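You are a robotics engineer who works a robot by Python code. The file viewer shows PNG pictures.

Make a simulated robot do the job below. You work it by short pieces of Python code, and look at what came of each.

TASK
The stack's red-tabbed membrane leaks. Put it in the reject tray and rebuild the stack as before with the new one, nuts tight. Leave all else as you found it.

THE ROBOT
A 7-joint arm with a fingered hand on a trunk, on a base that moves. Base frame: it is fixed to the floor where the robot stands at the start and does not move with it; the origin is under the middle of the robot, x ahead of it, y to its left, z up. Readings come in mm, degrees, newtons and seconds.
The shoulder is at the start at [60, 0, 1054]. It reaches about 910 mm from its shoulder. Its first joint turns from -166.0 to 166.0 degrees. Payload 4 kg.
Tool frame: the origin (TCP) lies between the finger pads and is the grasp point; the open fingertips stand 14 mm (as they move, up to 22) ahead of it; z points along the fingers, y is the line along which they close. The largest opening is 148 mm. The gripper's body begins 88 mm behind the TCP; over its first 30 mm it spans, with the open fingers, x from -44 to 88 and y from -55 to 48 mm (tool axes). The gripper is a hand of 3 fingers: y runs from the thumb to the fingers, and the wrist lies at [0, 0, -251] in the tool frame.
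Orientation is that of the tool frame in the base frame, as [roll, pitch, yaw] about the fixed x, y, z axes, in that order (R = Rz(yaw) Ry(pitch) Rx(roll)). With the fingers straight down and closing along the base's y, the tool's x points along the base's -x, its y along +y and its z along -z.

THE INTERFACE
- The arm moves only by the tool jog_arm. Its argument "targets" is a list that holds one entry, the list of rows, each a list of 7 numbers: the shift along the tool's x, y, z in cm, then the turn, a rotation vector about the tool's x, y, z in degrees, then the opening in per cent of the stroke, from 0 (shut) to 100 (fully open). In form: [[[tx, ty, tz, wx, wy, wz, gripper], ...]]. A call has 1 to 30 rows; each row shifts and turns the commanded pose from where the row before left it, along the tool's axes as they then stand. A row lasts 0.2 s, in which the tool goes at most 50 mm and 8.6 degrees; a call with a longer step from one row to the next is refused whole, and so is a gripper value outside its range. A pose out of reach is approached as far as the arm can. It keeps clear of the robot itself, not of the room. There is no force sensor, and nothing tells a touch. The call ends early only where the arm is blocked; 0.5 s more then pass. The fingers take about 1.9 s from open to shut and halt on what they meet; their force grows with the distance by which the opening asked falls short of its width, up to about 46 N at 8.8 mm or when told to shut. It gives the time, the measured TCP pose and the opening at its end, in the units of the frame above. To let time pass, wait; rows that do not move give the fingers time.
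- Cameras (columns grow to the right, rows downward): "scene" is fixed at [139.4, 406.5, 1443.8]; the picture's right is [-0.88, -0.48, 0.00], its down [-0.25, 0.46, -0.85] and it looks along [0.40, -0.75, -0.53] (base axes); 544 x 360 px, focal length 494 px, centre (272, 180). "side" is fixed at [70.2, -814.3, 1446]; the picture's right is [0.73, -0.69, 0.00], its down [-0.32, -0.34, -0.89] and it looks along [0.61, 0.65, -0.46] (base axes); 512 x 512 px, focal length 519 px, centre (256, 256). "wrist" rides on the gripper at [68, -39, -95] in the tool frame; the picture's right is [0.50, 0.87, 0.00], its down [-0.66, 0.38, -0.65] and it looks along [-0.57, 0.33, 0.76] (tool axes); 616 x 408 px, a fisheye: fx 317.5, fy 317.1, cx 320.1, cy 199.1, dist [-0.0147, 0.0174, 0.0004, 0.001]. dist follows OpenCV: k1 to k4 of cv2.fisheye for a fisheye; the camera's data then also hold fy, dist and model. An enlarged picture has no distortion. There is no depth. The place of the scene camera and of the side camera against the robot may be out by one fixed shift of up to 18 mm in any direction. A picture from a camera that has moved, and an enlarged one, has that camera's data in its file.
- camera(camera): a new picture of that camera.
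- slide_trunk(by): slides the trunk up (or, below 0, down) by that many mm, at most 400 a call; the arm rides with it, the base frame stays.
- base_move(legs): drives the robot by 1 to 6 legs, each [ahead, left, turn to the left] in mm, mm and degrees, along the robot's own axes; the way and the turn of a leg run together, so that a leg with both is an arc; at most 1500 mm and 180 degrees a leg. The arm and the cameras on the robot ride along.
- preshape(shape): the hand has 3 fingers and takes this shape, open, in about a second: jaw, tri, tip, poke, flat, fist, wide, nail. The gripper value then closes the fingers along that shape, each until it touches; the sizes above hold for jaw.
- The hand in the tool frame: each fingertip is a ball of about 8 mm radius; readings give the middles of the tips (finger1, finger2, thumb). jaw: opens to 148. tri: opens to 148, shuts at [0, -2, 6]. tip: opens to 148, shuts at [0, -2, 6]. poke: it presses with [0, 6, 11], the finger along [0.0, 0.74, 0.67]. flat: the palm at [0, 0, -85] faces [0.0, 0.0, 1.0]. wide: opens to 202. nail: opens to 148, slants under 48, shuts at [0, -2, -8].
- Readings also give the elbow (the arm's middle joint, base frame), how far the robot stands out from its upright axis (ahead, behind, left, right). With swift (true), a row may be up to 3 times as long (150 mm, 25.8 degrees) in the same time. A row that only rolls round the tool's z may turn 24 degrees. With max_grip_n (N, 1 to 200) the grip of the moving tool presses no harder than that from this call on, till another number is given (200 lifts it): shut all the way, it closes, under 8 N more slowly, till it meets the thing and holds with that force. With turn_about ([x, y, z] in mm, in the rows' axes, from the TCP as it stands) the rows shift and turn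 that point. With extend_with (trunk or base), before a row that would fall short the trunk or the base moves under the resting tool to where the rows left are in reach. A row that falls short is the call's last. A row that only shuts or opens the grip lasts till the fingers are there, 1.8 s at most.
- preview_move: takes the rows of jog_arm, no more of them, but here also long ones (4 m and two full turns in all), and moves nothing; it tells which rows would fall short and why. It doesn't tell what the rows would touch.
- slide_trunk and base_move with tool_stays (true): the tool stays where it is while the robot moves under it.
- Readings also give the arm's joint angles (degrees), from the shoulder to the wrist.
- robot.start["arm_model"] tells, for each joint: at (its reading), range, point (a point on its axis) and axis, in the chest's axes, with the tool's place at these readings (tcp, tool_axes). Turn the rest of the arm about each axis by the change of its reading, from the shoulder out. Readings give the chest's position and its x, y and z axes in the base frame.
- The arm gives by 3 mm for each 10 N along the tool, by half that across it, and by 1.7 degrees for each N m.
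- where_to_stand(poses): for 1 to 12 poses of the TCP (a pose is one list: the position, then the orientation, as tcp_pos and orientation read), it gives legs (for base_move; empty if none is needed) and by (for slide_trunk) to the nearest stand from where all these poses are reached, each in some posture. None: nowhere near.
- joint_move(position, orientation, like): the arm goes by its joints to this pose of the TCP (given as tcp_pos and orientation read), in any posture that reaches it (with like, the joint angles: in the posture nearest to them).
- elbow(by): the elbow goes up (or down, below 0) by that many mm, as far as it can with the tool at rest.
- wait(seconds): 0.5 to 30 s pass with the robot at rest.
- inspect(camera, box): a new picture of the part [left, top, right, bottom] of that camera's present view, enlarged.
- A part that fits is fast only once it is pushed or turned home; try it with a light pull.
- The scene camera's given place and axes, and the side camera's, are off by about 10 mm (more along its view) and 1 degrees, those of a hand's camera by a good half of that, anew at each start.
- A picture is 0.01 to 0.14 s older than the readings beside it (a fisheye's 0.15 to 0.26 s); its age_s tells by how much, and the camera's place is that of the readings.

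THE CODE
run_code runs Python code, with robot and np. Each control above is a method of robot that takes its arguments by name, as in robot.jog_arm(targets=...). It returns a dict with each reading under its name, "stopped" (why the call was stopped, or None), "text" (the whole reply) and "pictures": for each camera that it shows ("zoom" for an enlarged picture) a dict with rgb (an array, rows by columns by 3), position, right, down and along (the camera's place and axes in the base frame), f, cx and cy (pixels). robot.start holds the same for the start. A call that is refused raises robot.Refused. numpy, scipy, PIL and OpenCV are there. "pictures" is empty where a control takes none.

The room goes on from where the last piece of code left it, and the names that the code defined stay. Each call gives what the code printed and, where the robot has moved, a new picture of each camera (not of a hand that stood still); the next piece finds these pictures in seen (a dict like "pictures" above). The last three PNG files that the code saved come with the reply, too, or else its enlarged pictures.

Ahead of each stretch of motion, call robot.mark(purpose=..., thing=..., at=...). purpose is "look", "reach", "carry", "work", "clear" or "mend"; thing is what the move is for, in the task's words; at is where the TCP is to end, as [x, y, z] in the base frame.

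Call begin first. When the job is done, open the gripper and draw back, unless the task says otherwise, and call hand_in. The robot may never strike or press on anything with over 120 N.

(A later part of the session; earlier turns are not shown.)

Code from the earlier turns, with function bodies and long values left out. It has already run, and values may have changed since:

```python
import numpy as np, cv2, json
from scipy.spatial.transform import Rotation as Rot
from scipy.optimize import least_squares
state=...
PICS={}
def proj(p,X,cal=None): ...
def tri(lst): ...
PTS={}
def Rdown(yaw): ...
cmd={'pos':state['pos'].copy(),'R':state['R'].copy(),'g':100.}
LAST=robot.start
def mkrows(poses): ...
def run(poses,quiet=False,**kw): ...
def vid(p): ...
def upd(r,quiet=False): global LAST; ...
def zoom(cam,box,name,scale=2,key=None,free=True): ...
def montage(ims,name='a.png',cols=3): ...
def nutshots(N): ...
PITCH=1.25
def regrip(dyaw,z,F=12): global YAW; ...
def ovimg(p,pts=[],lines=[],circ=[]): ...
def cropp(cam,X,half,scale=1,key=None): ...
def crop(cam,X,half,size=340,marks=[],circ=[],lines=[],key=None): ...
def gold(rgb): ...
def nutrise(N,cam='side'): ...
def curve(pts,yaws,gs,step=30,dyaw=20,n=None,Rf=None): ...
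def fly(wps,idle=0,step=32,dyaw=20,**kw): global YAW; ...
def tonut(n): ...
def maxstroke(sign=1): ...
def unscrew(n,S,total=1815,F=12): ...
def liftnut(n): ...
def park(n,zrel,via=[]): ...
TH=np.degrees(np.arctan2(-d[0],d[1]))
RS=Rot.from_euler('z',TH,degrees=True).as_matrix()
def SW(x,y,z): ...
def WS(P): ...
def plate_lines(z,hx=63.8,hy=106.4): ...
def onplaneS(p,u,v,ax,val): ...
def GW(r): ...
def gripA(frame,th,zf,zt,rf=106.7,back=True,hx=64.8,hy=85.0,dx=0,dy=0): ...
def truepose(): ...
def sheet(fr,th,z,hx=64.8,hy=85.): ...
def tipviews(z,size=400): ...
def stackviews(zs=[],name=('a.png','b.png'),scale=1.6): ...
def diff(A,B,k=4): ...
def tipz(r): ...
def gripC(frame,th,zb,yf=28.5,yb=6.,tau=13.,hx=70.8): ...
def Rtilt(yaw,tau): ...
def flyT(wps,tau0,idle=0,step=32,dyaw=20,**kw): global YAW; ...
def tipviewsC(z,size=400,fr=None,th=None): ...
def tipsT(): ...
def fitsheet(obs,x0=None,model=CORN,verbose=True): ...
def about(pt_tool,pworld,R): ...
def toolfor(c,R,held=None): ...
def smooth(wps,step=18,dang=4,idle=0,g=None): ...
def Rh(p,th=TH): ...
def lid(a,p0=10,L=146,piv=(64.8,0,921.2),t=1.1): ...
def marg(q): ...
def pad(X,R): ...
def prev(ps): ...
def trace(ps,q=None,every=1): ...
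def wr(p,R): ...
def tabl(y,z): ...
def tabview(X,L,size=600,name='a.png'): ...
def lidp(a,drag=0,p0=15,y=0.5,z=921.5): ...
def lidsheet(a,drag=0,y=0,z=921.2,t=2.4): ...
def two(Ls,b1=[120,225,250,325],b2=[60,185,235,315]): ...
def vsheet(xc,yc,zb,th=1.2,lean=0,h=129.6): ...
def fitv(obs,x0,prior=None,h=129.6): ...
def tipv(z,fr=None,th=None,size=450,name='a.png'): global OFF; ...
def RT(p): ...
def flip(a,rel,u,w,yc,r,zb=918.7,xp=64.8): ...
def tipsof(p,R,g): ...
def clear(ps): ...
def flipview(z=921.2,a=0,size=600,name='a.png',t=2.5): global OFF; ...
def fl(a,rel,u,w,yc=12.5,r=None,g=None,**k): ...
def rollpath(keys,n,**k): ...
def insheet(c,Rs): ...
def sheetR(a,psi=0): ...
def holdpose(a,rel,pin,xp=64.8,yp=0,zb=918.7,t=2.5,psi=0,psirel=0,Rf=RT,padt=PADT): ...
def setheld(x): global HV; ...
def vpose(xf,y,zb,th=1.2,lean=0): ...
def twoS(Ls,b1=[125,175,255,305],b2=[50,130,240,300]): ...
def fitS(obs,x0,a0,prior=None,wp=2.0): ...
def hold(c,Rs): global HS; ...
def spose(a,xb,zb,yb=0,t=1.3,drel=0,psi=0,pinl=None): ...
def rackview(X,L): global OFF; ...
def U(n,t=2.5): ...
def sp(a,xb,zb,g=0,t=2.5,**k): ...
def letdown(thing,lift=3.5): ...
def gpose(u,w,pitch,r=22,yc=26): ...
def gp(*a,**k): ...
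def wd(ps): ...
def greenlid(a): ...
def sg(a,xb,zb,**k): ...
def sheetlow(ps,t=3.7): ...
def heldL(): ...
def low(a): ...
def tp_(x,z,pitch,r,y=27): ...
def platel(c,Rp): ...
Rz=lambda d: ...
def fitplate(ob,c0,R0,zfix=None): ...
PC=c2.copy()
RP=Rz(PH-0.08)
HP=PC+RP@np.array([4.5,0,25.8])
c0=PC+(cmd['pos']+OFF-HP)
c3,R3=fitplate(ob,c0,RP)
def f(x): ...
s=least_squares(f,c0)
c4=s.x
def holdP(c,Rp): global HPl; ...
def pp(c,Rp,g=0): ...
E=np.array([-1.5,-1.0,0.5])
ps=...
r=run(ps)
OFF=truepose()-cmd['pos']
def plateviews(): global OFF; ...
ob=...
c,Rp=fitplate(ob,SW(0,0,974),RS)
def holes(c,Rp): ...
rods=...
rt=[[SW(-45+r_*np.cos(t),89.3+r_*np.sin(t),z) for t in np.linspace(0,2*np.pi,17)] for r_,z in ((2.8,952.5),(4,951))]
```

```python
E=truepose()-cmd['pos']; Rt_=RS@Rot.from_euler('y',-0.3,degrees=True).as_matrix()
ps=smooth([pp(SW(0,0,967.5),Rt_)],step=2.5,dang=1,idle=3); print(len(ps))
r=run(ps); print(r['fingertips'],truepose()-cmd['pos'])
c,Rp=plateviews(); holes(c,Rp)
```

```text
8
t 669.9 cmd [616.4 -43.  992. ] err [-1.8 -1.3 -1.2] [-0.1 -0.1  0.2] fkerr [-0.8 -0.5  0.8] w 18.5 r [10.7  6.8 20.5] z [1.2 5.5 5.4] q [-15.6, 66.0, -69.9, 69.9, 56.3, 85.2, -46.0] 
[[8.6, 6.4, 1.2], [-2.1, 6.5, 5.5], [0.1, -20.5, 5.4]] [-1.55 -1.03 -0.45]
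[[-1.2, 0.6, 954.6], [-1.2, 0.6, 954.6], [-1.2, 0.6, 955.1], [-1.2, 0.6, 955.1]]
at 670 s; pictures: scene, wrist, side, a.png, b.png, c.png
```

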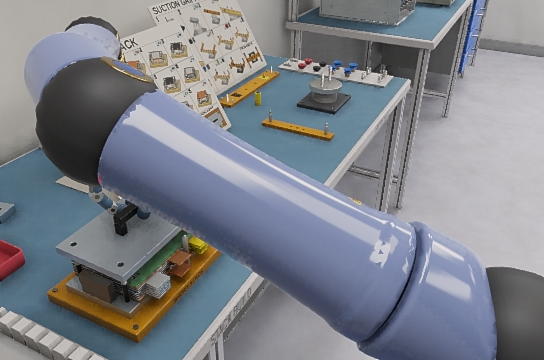

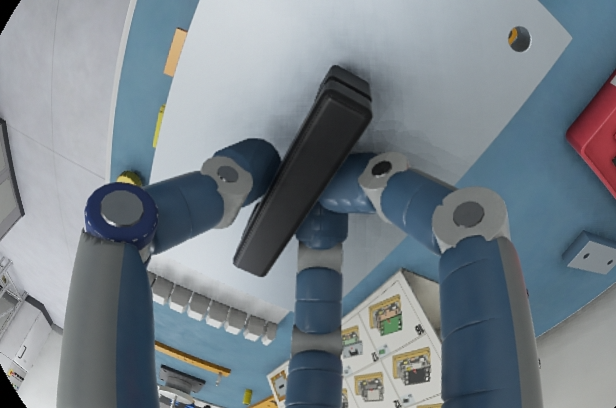

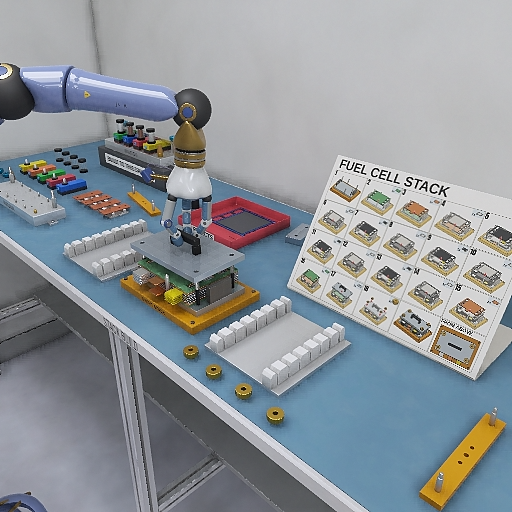

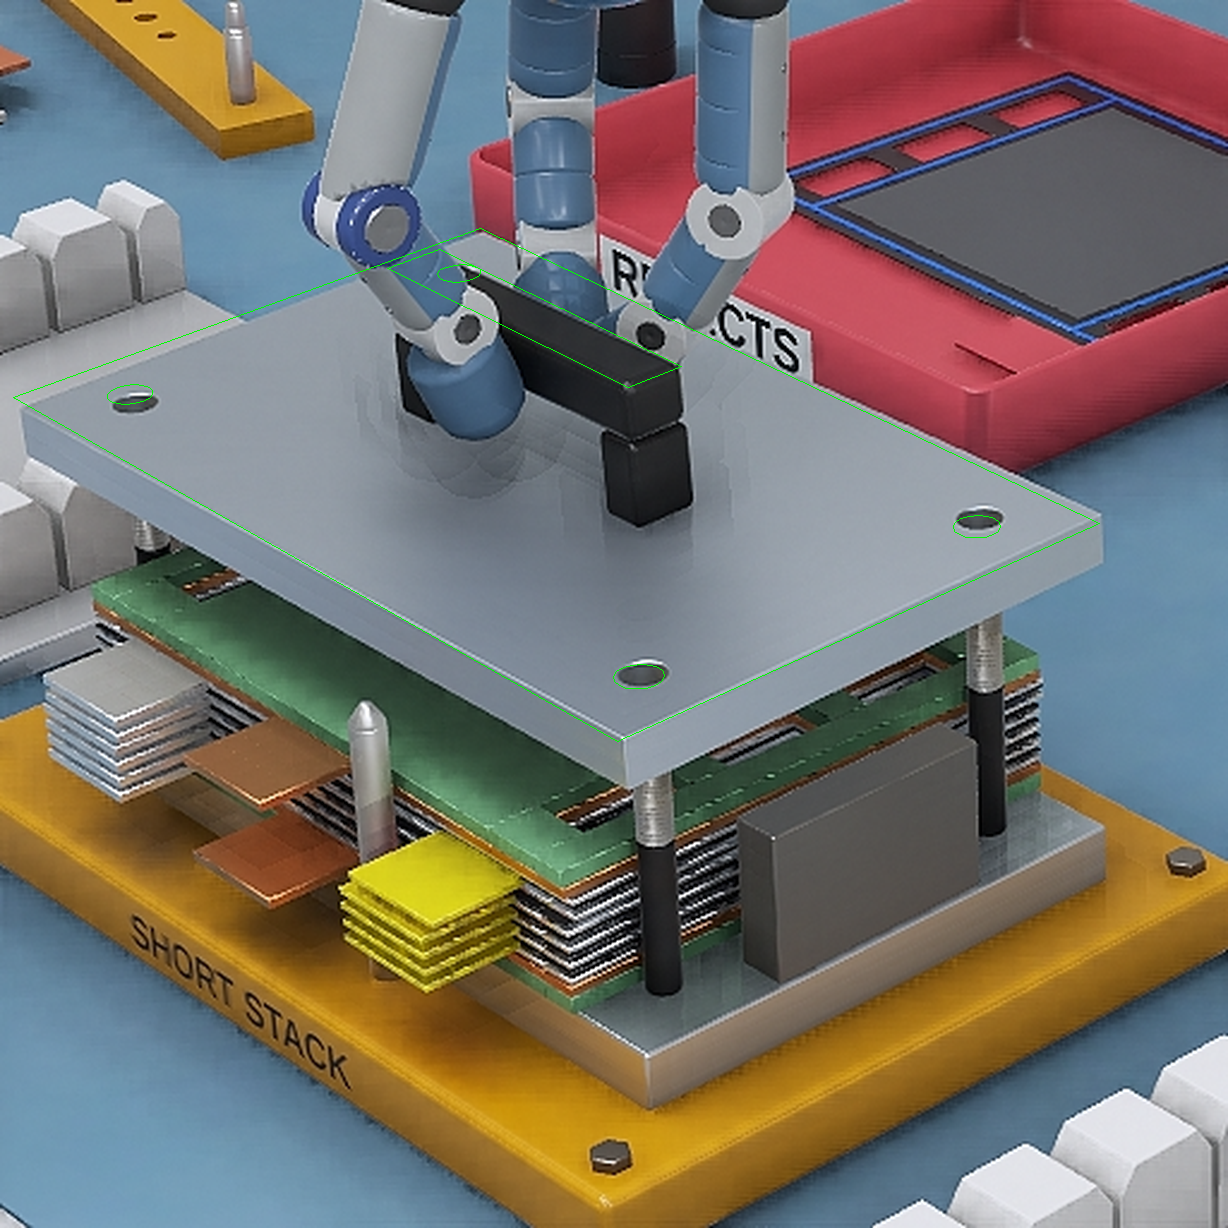

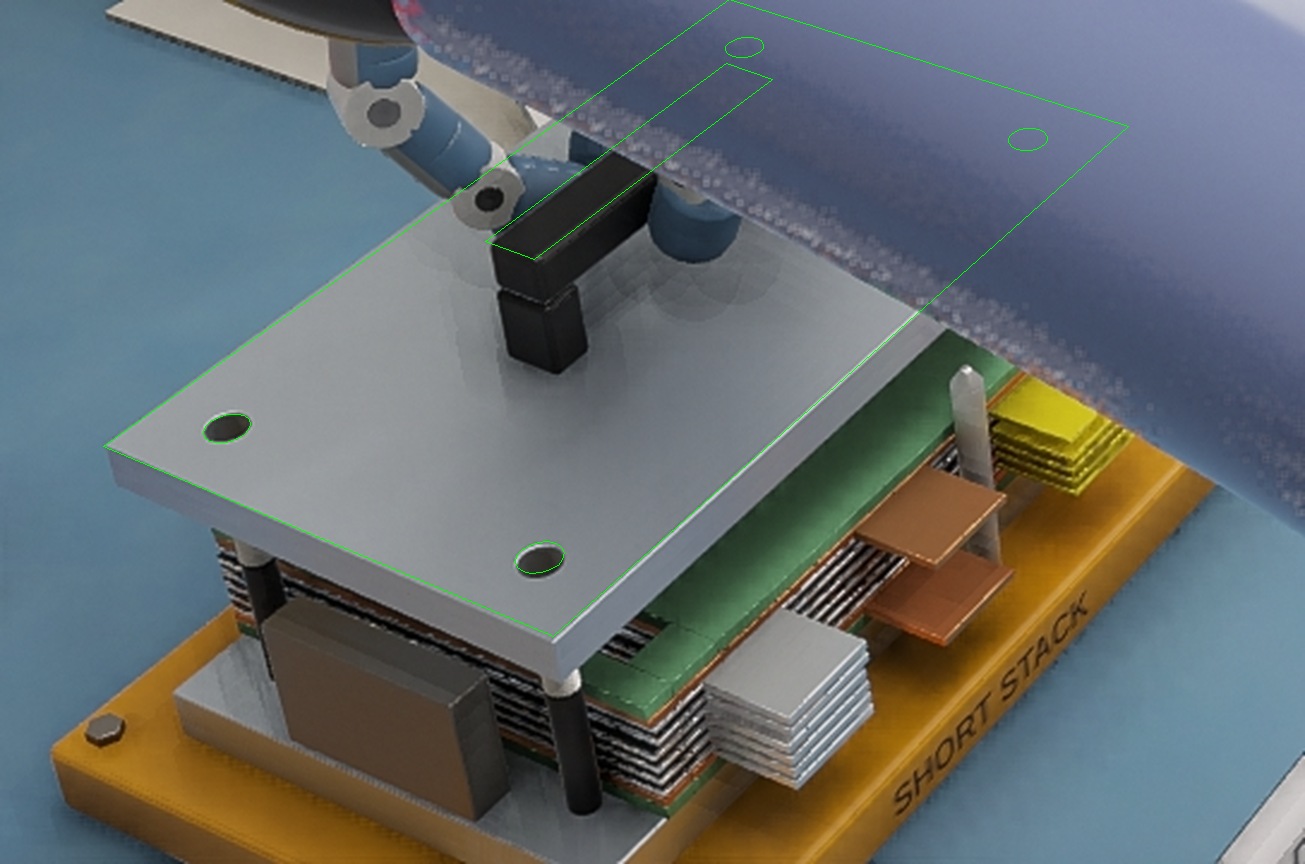

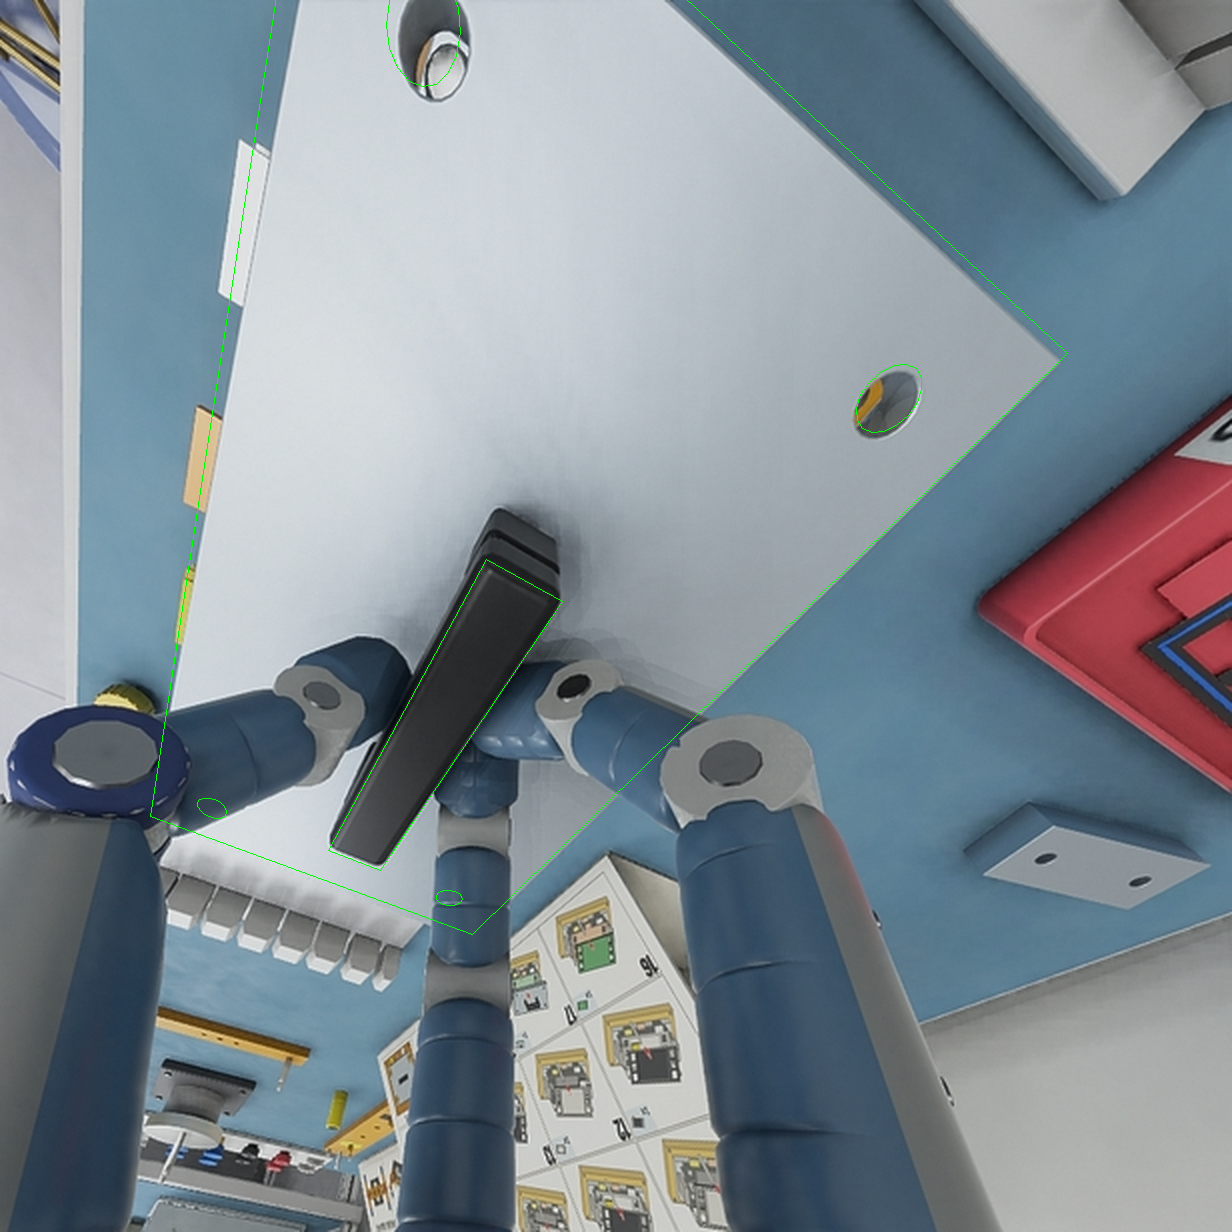

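```python
ob=[('t',(-45,89.3,0),135,403),('t',(-45,-89.3,0),643,673),('t',(45,-89.3,0),979,518),('t',(-64,106.5,0),21,410),('t',(-64,-106.5,0),626,739),('t',(64,-106.5,0),1101,514),('t',(64,106.5,0),482,231),('t2',(45,89.3,0),227,428),('t2',(-45,89.3,0),539,561),('t2',(64,106.5,0),106,448),('t2',(-64,106.5,0),555,643)]
c,Rp=fitplate(ob,SW(0,0,967),RS); holdP(c,Rp); holes(c,Rp)
```

```text
c [608.2 -44.2 966.7] d [-0.5  0.1 -0.3] rot [-0.87 -1.13  0.08] res [ 0.   0.2  1.1  0.6  2.1  0.3 -2.7 -2.  -2.8 -0.2  2.7 -0.9  1.6  0.1
  0.3  1.4  2.1  1.6 -1.6 -0.9  0.2  0.5]
in hand [-0.5 -4.1 25.4] E [-1.5 -1.  -0.5]
[[-0.1, -0.1, 955.2], [-0.4, -0.1, 952.5], [-0.2, 0.0, 956.9], [-0.4, -0.0, 954.2]]
at 670 s; pictures: none, as the robot has not moved
```

```python
E=truepose()-cmd['pos']; Rm=RS@Rot.from_rotvec(np.radians([-0.5,-0.6,0])).as_matrix()
ps=[pp(SW(0,0,z),Rm) for z in (965.7,964,962,960,958,956,954.5,954.5)]
r=run(ps); tp=truepose(); e=tp-cmd['pos']-E; print(e)
if e[2]<2.2:
    ps=[pp(SW(0,0,z),RS) for z in (952.5,949.5,946.5,944,942,940.8,940.2,940.2,940.2)]
    r=run(ps); print(truepose()-cmd['pos']-E, r['fingertips'])
L=platel(SW(0,0,940.7),RS); twoS(L,[128,220,258,320],[50,180,225,310])
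```

```text
t 671.6 cmd [617.1 -43.2 979.8] err [ 0.1 -0.8  1.1] [-0.2 -0.3  0.3] fkerr [ 0.1 -0.3  2.1] w 18.4 r [10.7  6.8 20.5] z [1.2 5.5 5.4] q [-14.9, 66.8, -68.8, 69.5, 56.7, 84.6, -46.0] 
[1.04 0.06 1.61]
t 673.5 cmd [617.4 -43.5 965.4] err [-0.1  0.7  0.2] [0.1 0.  0.2] fkerr [-0.7 -0.7  0.4] w 18.4 r [10.7  6.8 20.5] z [1.2 5.5 5.4] q [-14.2, 68.9, -68.9, 68.5, 58.3, 85.3, -46.2] 
[0.81 0.75 0.98] [[8.6, 6.4, 1.2], [-2.1, 6.5, 5.5], [0.1, -20.5, 5.4]]
at 674 s; pictures: scene, wrist, side, a.png, b.png
```

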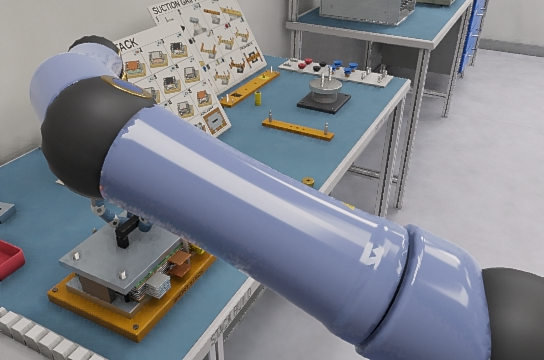

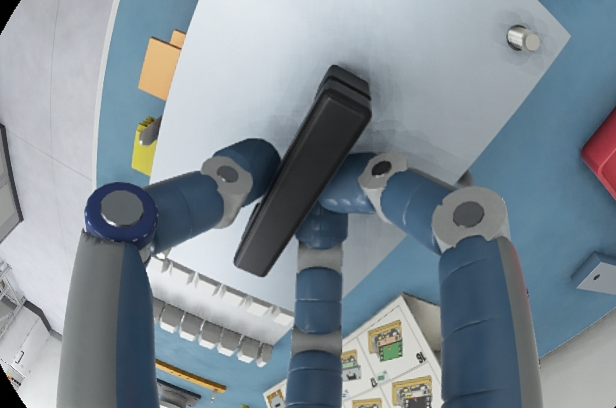

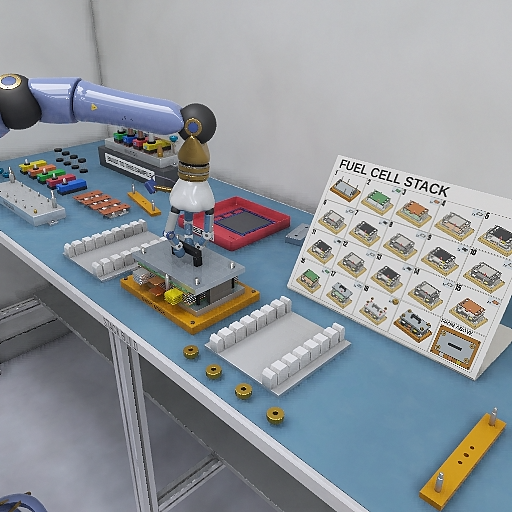

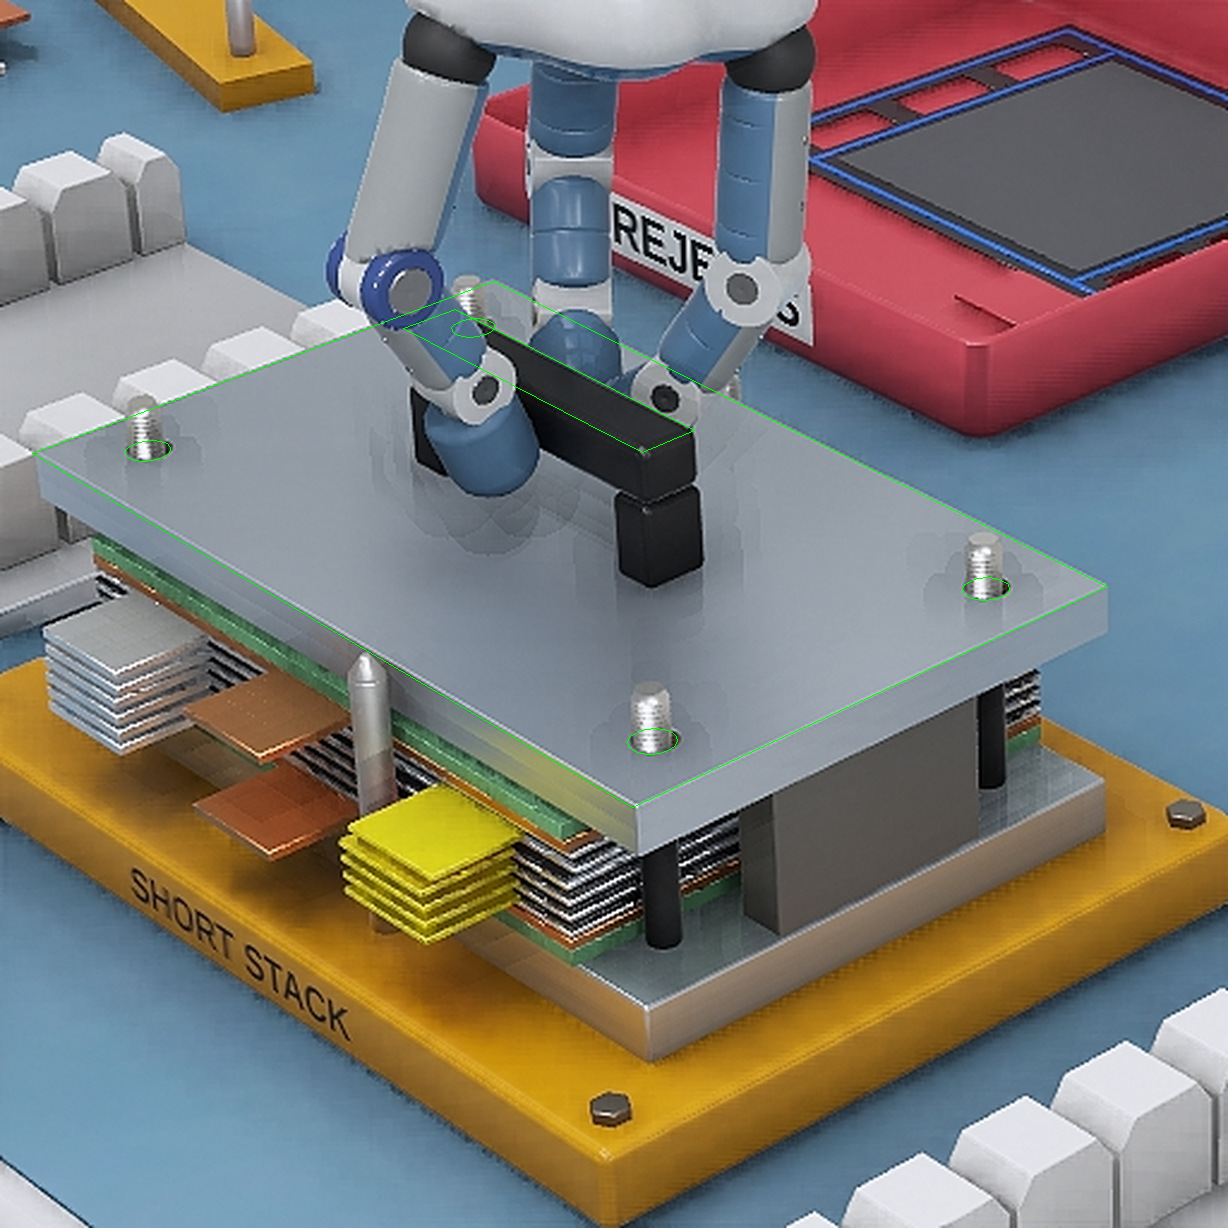

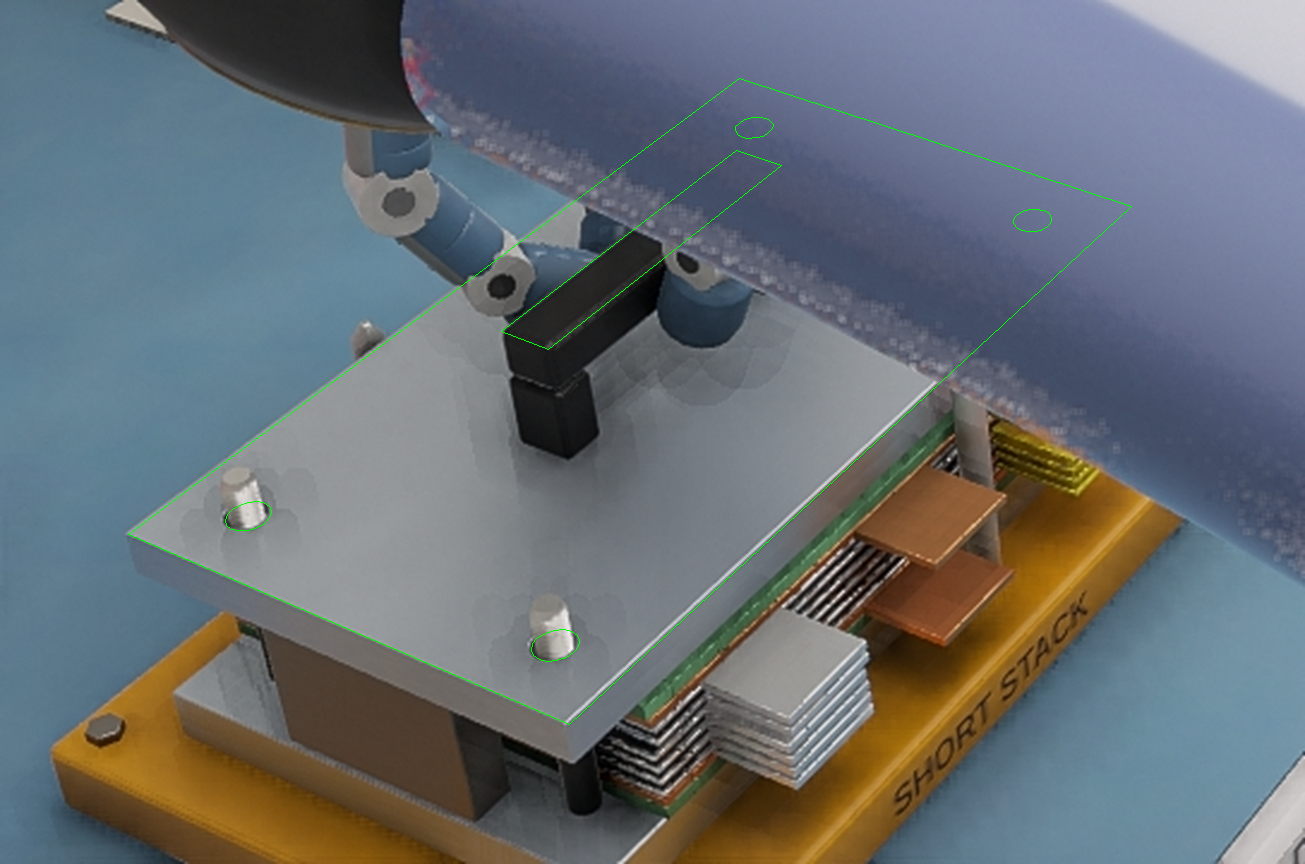

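```python
p=zoom('side',[295,255,440,345],None,key='bd',scale=2.8); ovimg(p).save('a.png')
NP=[np.array([480,y,876.4]) for y in (-215,-285,-355,-425)]
def ring(N,r=13): return [N+r*np.array([np.cos(t),np.sin(t),0]) for t in np.linspace(0,2*np.pi,25)]
p=zoom('side',[175,335,295,430],None,key='t',scale=2.4); ovimg(p,lines=[ring(N) for N in NP]+[ring(N,4) for N in NP]).save('b.png')
print(PITCH, LAST['chest position'], LAST['text'][:1500])
```

```text
1.25 [28.9, 120.0, 1147.3] clock: 673.5
tcp_pos: [617.3, -42.8, 965.6]
orientation: [-173.1, -1.3, 88.8]
gripper_width: 18.4
shape: wide
fingertips: [[8.6, 6.4, 1.2], [-2.1, 6.5, 5.5], [0.1, -20.5, 5.4]]
joint angles: [-14.2, 68.9, -68.9, 68.5, 58.3, 85.3, -46.2]
elbow: [406.3, 165.9, 1254.2]
joints allow a turn about the tool's z of: [220.0, -180.0]
trunk travel left (down, up): [-584.0, 6.0]
robot x, y, heading: [28.5, 121.0, -0.0]
stands out: [675.0, 315.0, 314.0, 307.0]
chest position: [28.9, 120.0, 1147.3]
chest axes: [[1.0, 0.0, -0.0007], [0.0, 1.0, 0.0001], [0.0007, -0.0001, 1.0]]
at 674 s; pictures: a.png, b.png
```

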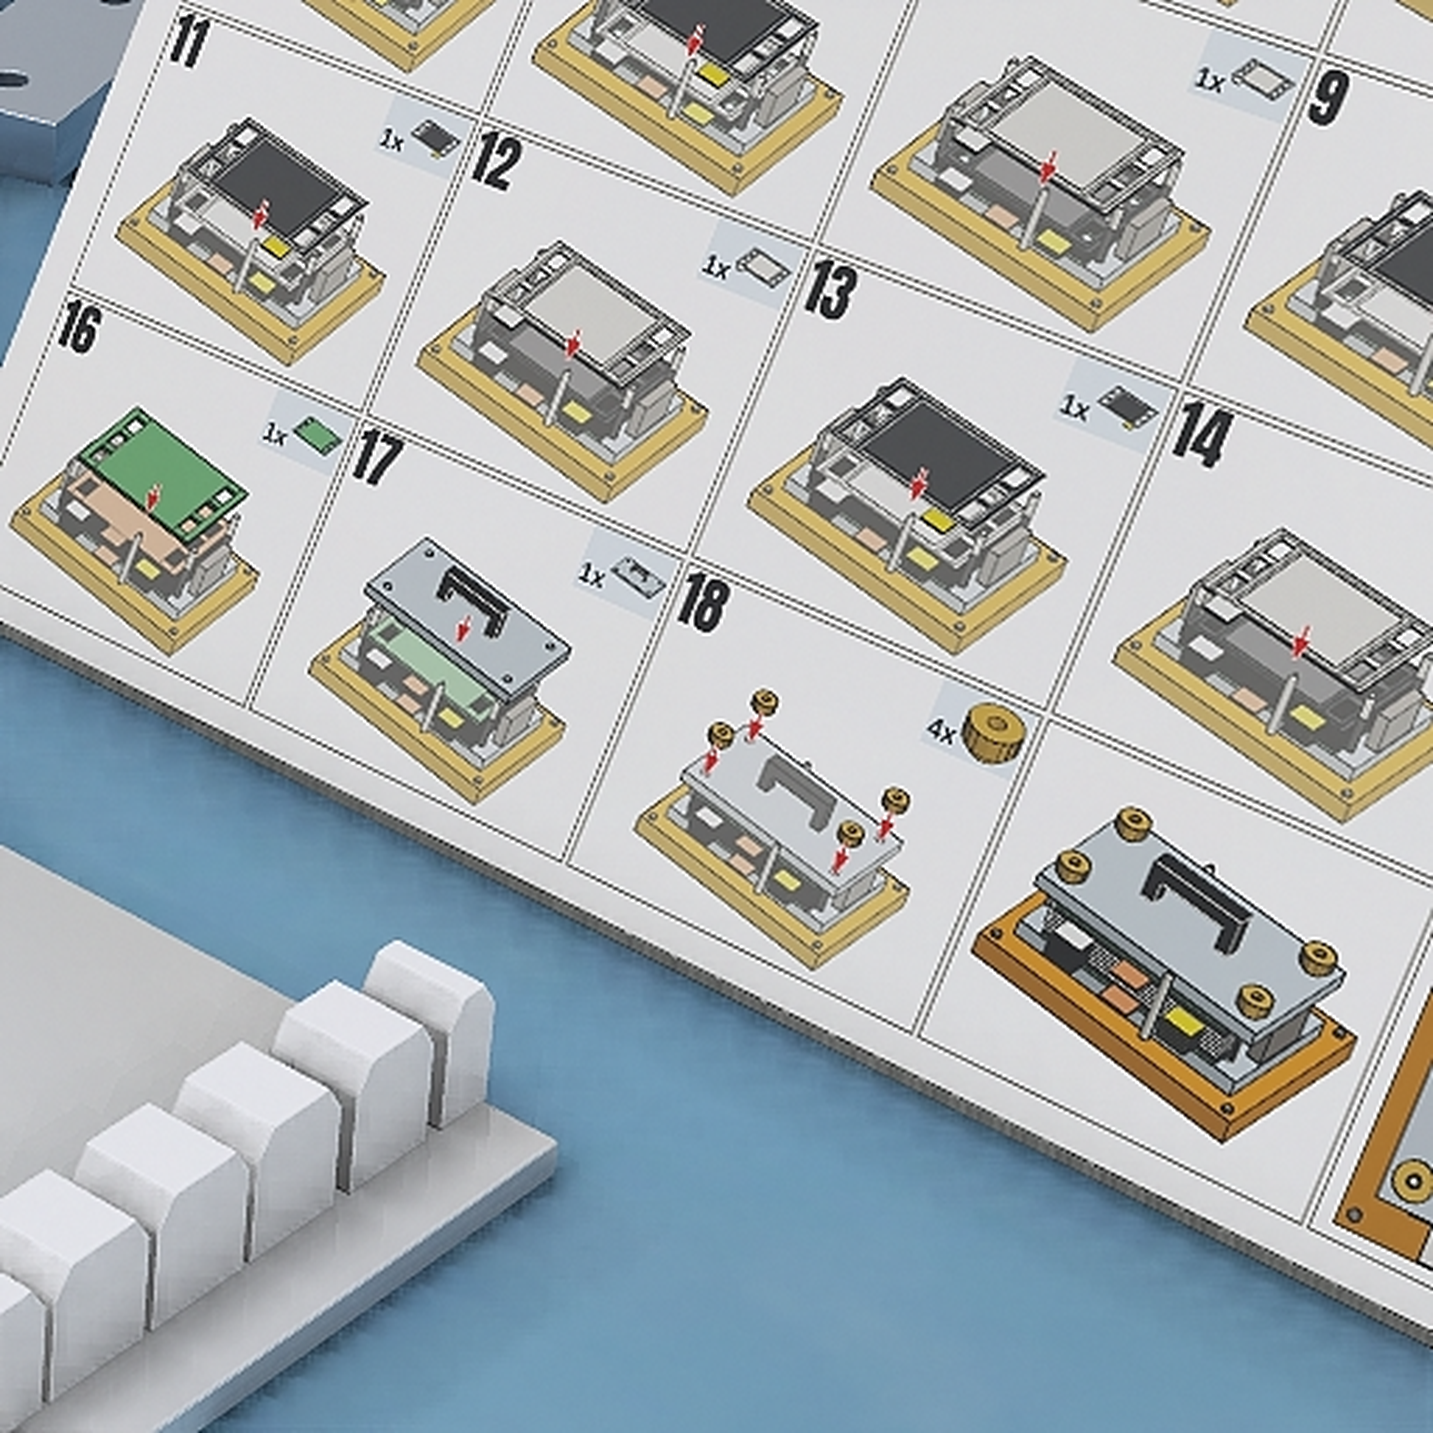

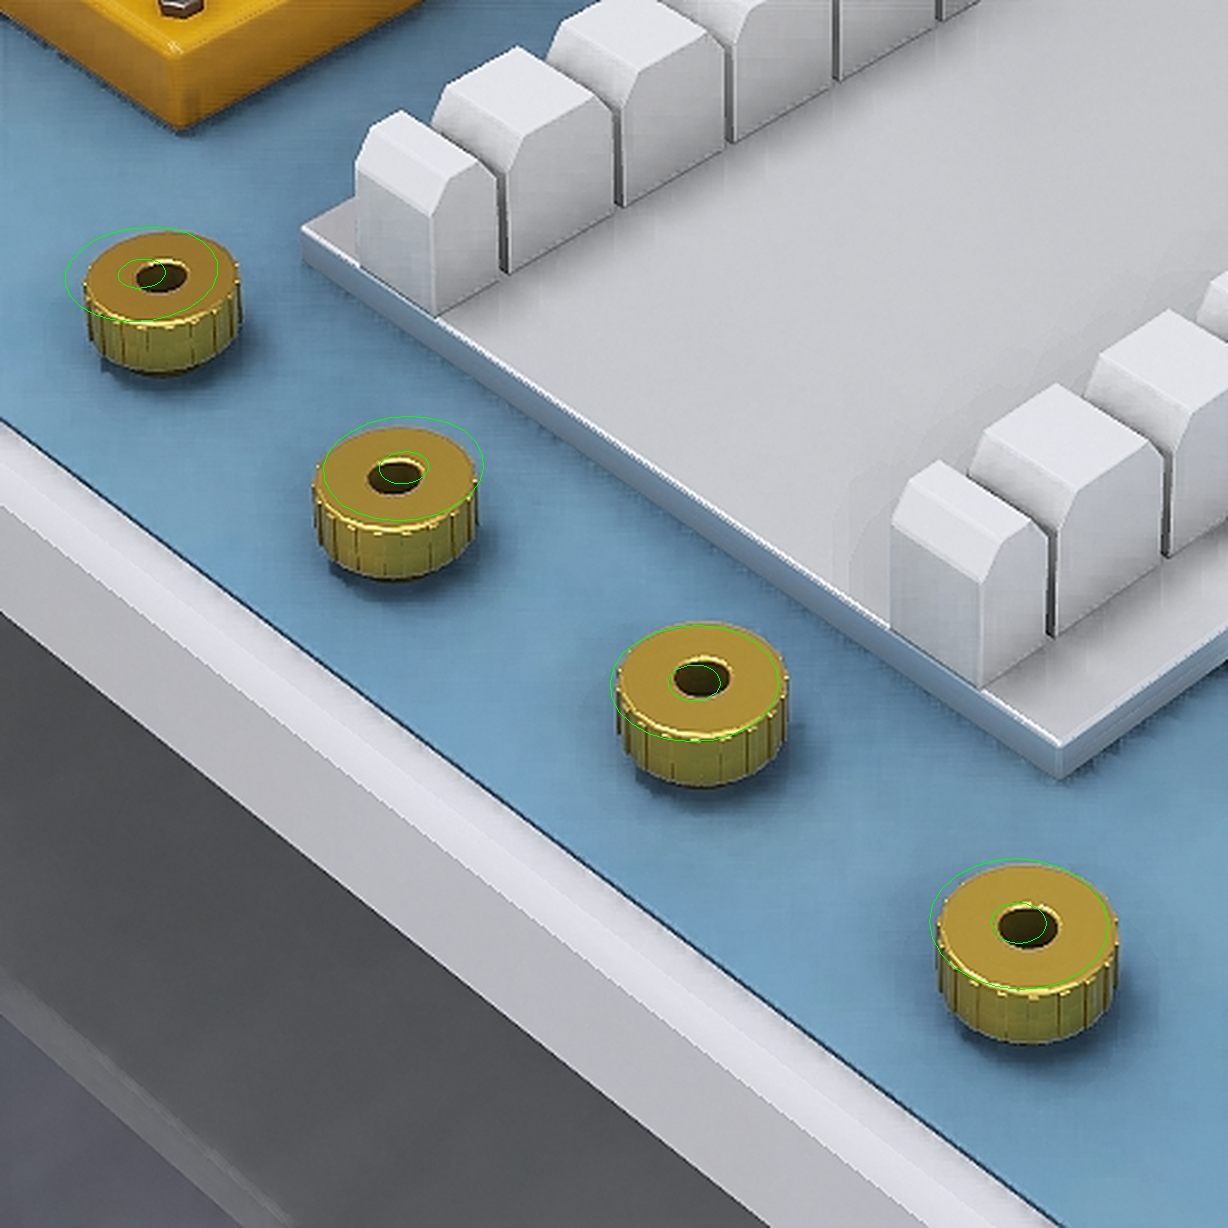

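```python
p0=cmd['pos'].copy(); R_=cmd['R']
robot.mark(purpose='clear',thing='end plate',at=list(p0+[-8,0,55]))
ps=[(p0,R_,GW(30)),(p0,R_,GW(30))]; run(ps,quiet=True)
ps=smooth([(p0+[0,0,22],R_,GW(30)),(p0+[-10,-4,58],Rdown(100),GW(28))],step=14,dang=5)
r=run(ps)
robot.mark(purpose='reach',thing='nut',at=[482,-218,879])
r=robot.base_move(legs=[[0,-121,0]]); upd(r,True); cmd['R']=state['R'].copy(); cmd['pos']=truepose(); print(r['text'][:900]); print(cmd['pos'])
p=zoom('scene',[240,165,330,250],None,key='t2',scale=2.4); ovimg(p,lines=[ring(N) for N in NP]+[ring(N,4) for N in NP]).save('a.png')
p=zoom('side',[128,220,258,320],None,key='s',scale=2.4); ovimg(p,lines=platel(SW(0,0,940.7),RS)).save('b.png')
```

```text
t 677.1 cmd [ 607.4  -47.5 1023.4] err [ 0.9 -1.5  0.1] [ 0.1 -0.3  0.2] fkerr [-0.2 -0.8  0.1] w 38.7 r [28.1 27.7 28.4] z [5.7 5.2 6.3] q [-18.9, 60.0, -71.6, 77.9, 56.6, 80.4, -61.5] 
clock: 678.9
tcp_pos: [608.1, -170.9, 1024.2]
orientation: [179.7, 0.2, 100.1]
gripper_width: 38.7
shape: wide
fingertips: [[24.7, 13.5, 5.7], [-23.9, 14.0, 5.2], [-0.3, -28.4, 6.3]]
joint angles: [-18.8, 60.1, -71.6, 77.9, 56.6, 80.5, -61.3]
elbow: [380.6, 63.7, 1307.1]
trunk travel left (down, up): [-584.0, 6.0]
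robot x, y, heading: [31.6, -0.5, 0.0]
stands out: [631.0, 315.0, 314.0, 267.0]
chest position: [27.9, -1.1, 1148.4]
chest axes: [[1.0, 0.0, -0.0001], [0.0, 1.0, -0.0003], [0.0001, 0.0003, 1.0]]
[ 607.73 -171.01 1023.52]
at 679 s; pictures: scene, wrist, side, a.png, b.png
```

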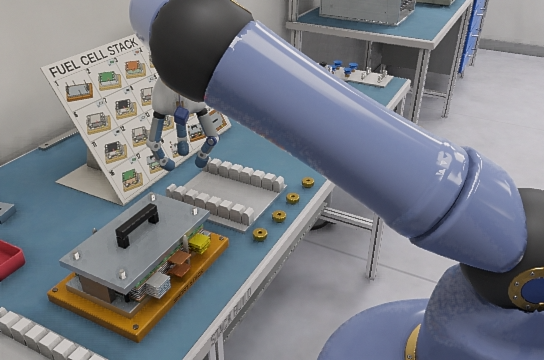

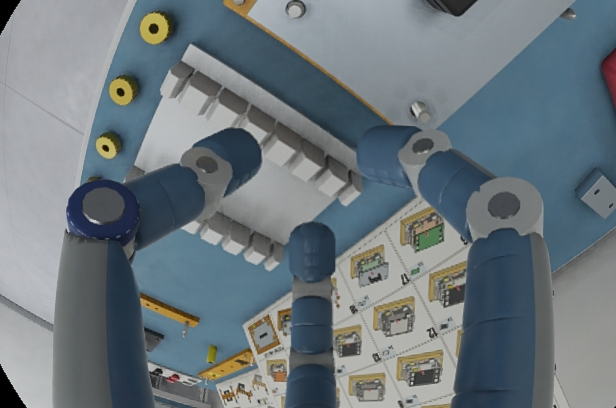

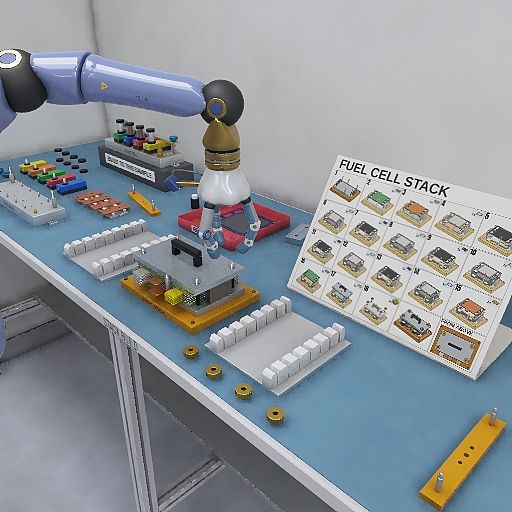

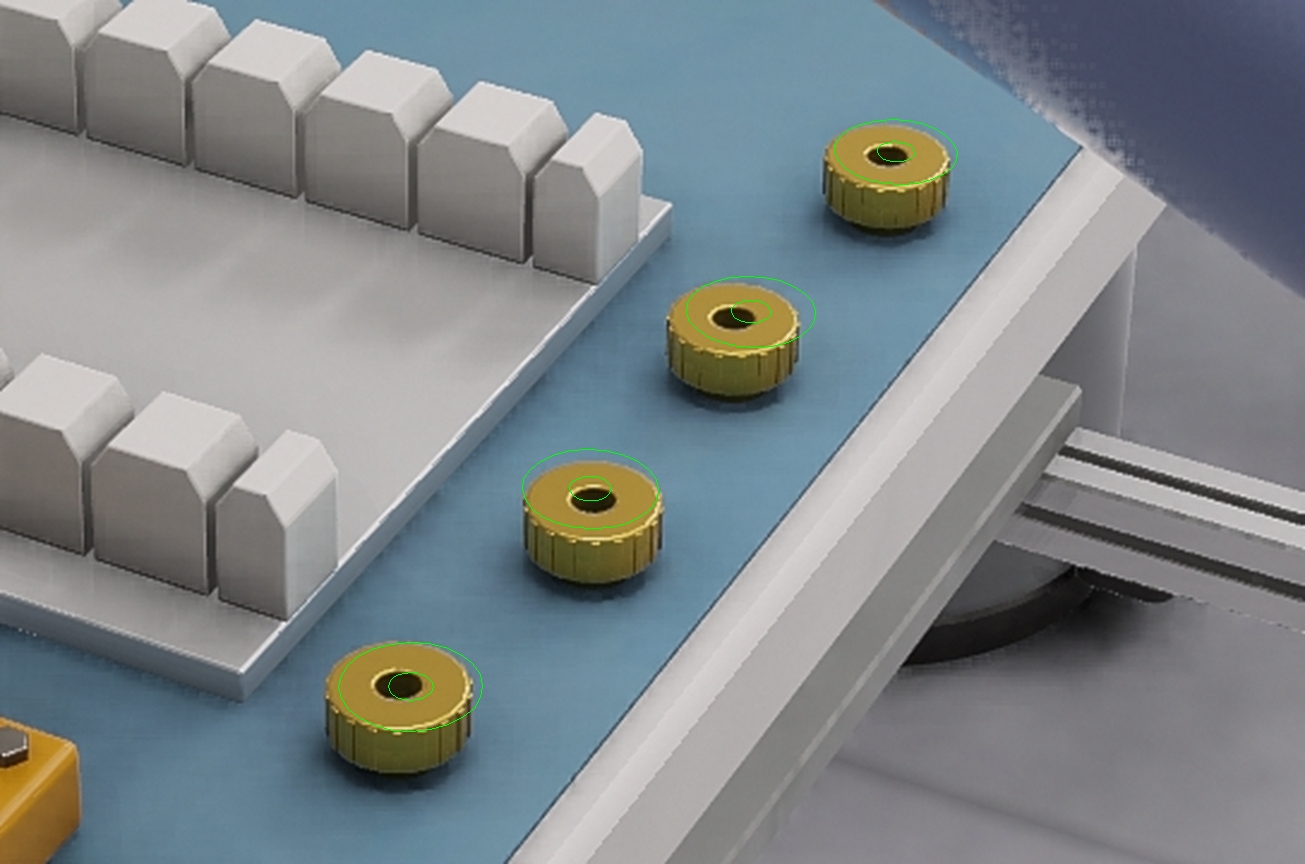

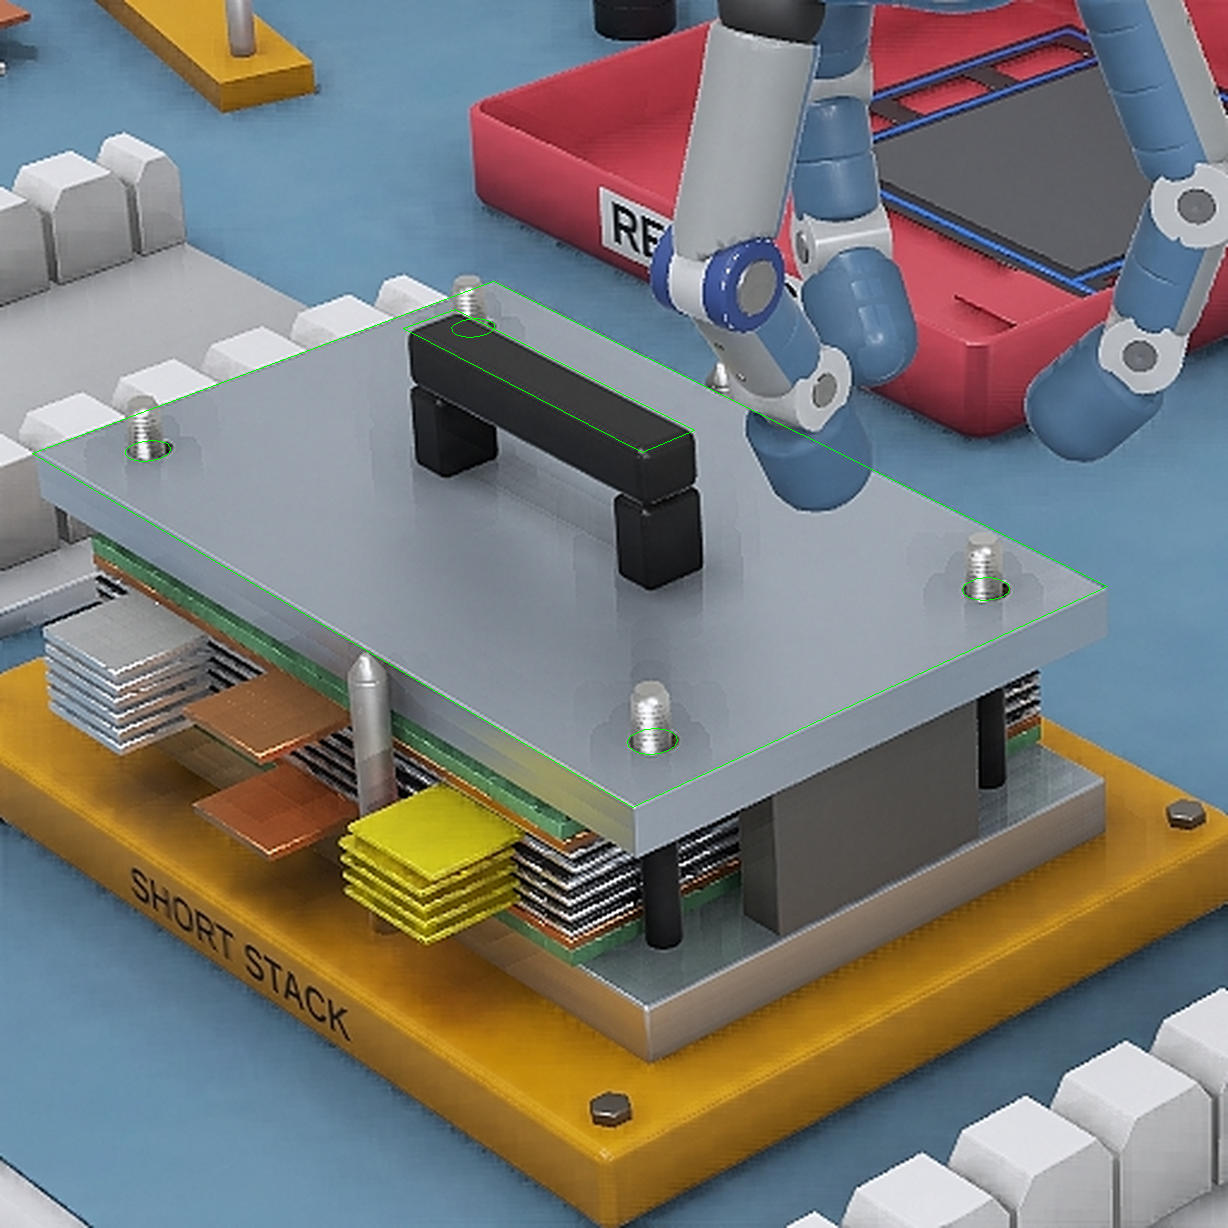

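```python
S=[(161,276),(395,477),(701,678),(1028,927)]; Sc=[(399,685),(591,498),(733,317),(887,155)]
NP=[tri([('t',*a),('t2',*b)]) for a,b in zip(S,Sc)]; print(np.round(NP,1))
OFF=np.zeros(3); RODS={n:SW(x,y,952.5) for n,(x,y) in dict(FR=(-45,-89.3),BR=(45,-89.3),BL=(45,89.3),FL=(-45,89.3)).items()}
Ls=[ring(R_,2.8) for R_ in RODS.values()]+[ring(N) for N in NP]+[ring(N,4) for N in NP]
cc=[(x,8) for x in tipsT()]
montage([crop('wrist',RODS['BR'],20,500,lines=Ls),crop('wrist',RODS['FR']+[0,-8,0],22,500,lines=Ls),crop('wrist',NP[0],26,500,lines=Ls),crop('side',RODS['BR'],7,500,lines=Ls),crop('side',RODS['FR'],7,500,lines=Ls),crop('scene',RODS['BL'],9,500,lines=Ls)],'a.png')
YAW=float(LAST['orientation'][2]); print(YAW)
for n in RODS:
    for y in (235,245,255,265):
        N=RODS[n]+[0,0,20]; ps=[(N,Rdown(YAW),0),(N,Rdown(y),0)]+[(N,Rdown(y-368*i/4),0) for i in range(1,5)]
        print(n,y,robot.preview_move(targets=[mkrows(ps)])['text'][:110].split('\n')[0])
```

```text
[[ 483.1 -216.1  874.8]
 [ 479.1 -284.1  874.8]
 [ 483.  -353.4  874.8]
 [ 481.9 -425.2  874.7]]
100.1
FR 235 every row is in reach
FR 245 every row is in reach
FR 255 every row is in reach
FR 265 every row is in reach
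BR 235 every row is in reach
BR 245 every row is in reach
BR 255 every row is in reach
BR 265 every row is in reach
BL 235 would fall short: row 6 (row 6: joint 7 at its end (1 is at the shoulder); short by 1.0 mm and 17.0 degrees; a
BL 245 would fall short: row 6 (row 6: joint 7 at its end (1 is at the shoulder); short by 1.0 mm and 7.0 degrees; an
BL 255 every row is in reach
BL 265 every row is in reach
FL 235 would fall short: row 6 (row 6: joint 7 at its end (1 is at the shoulder); short by 0.0 mm and 4.0 degrees; an
FL 245 every row is in reach
FL 255 every row is in reach
FL 265 every row is in reach
at 679 s; pictures: scene, wrist, side, a.png
```

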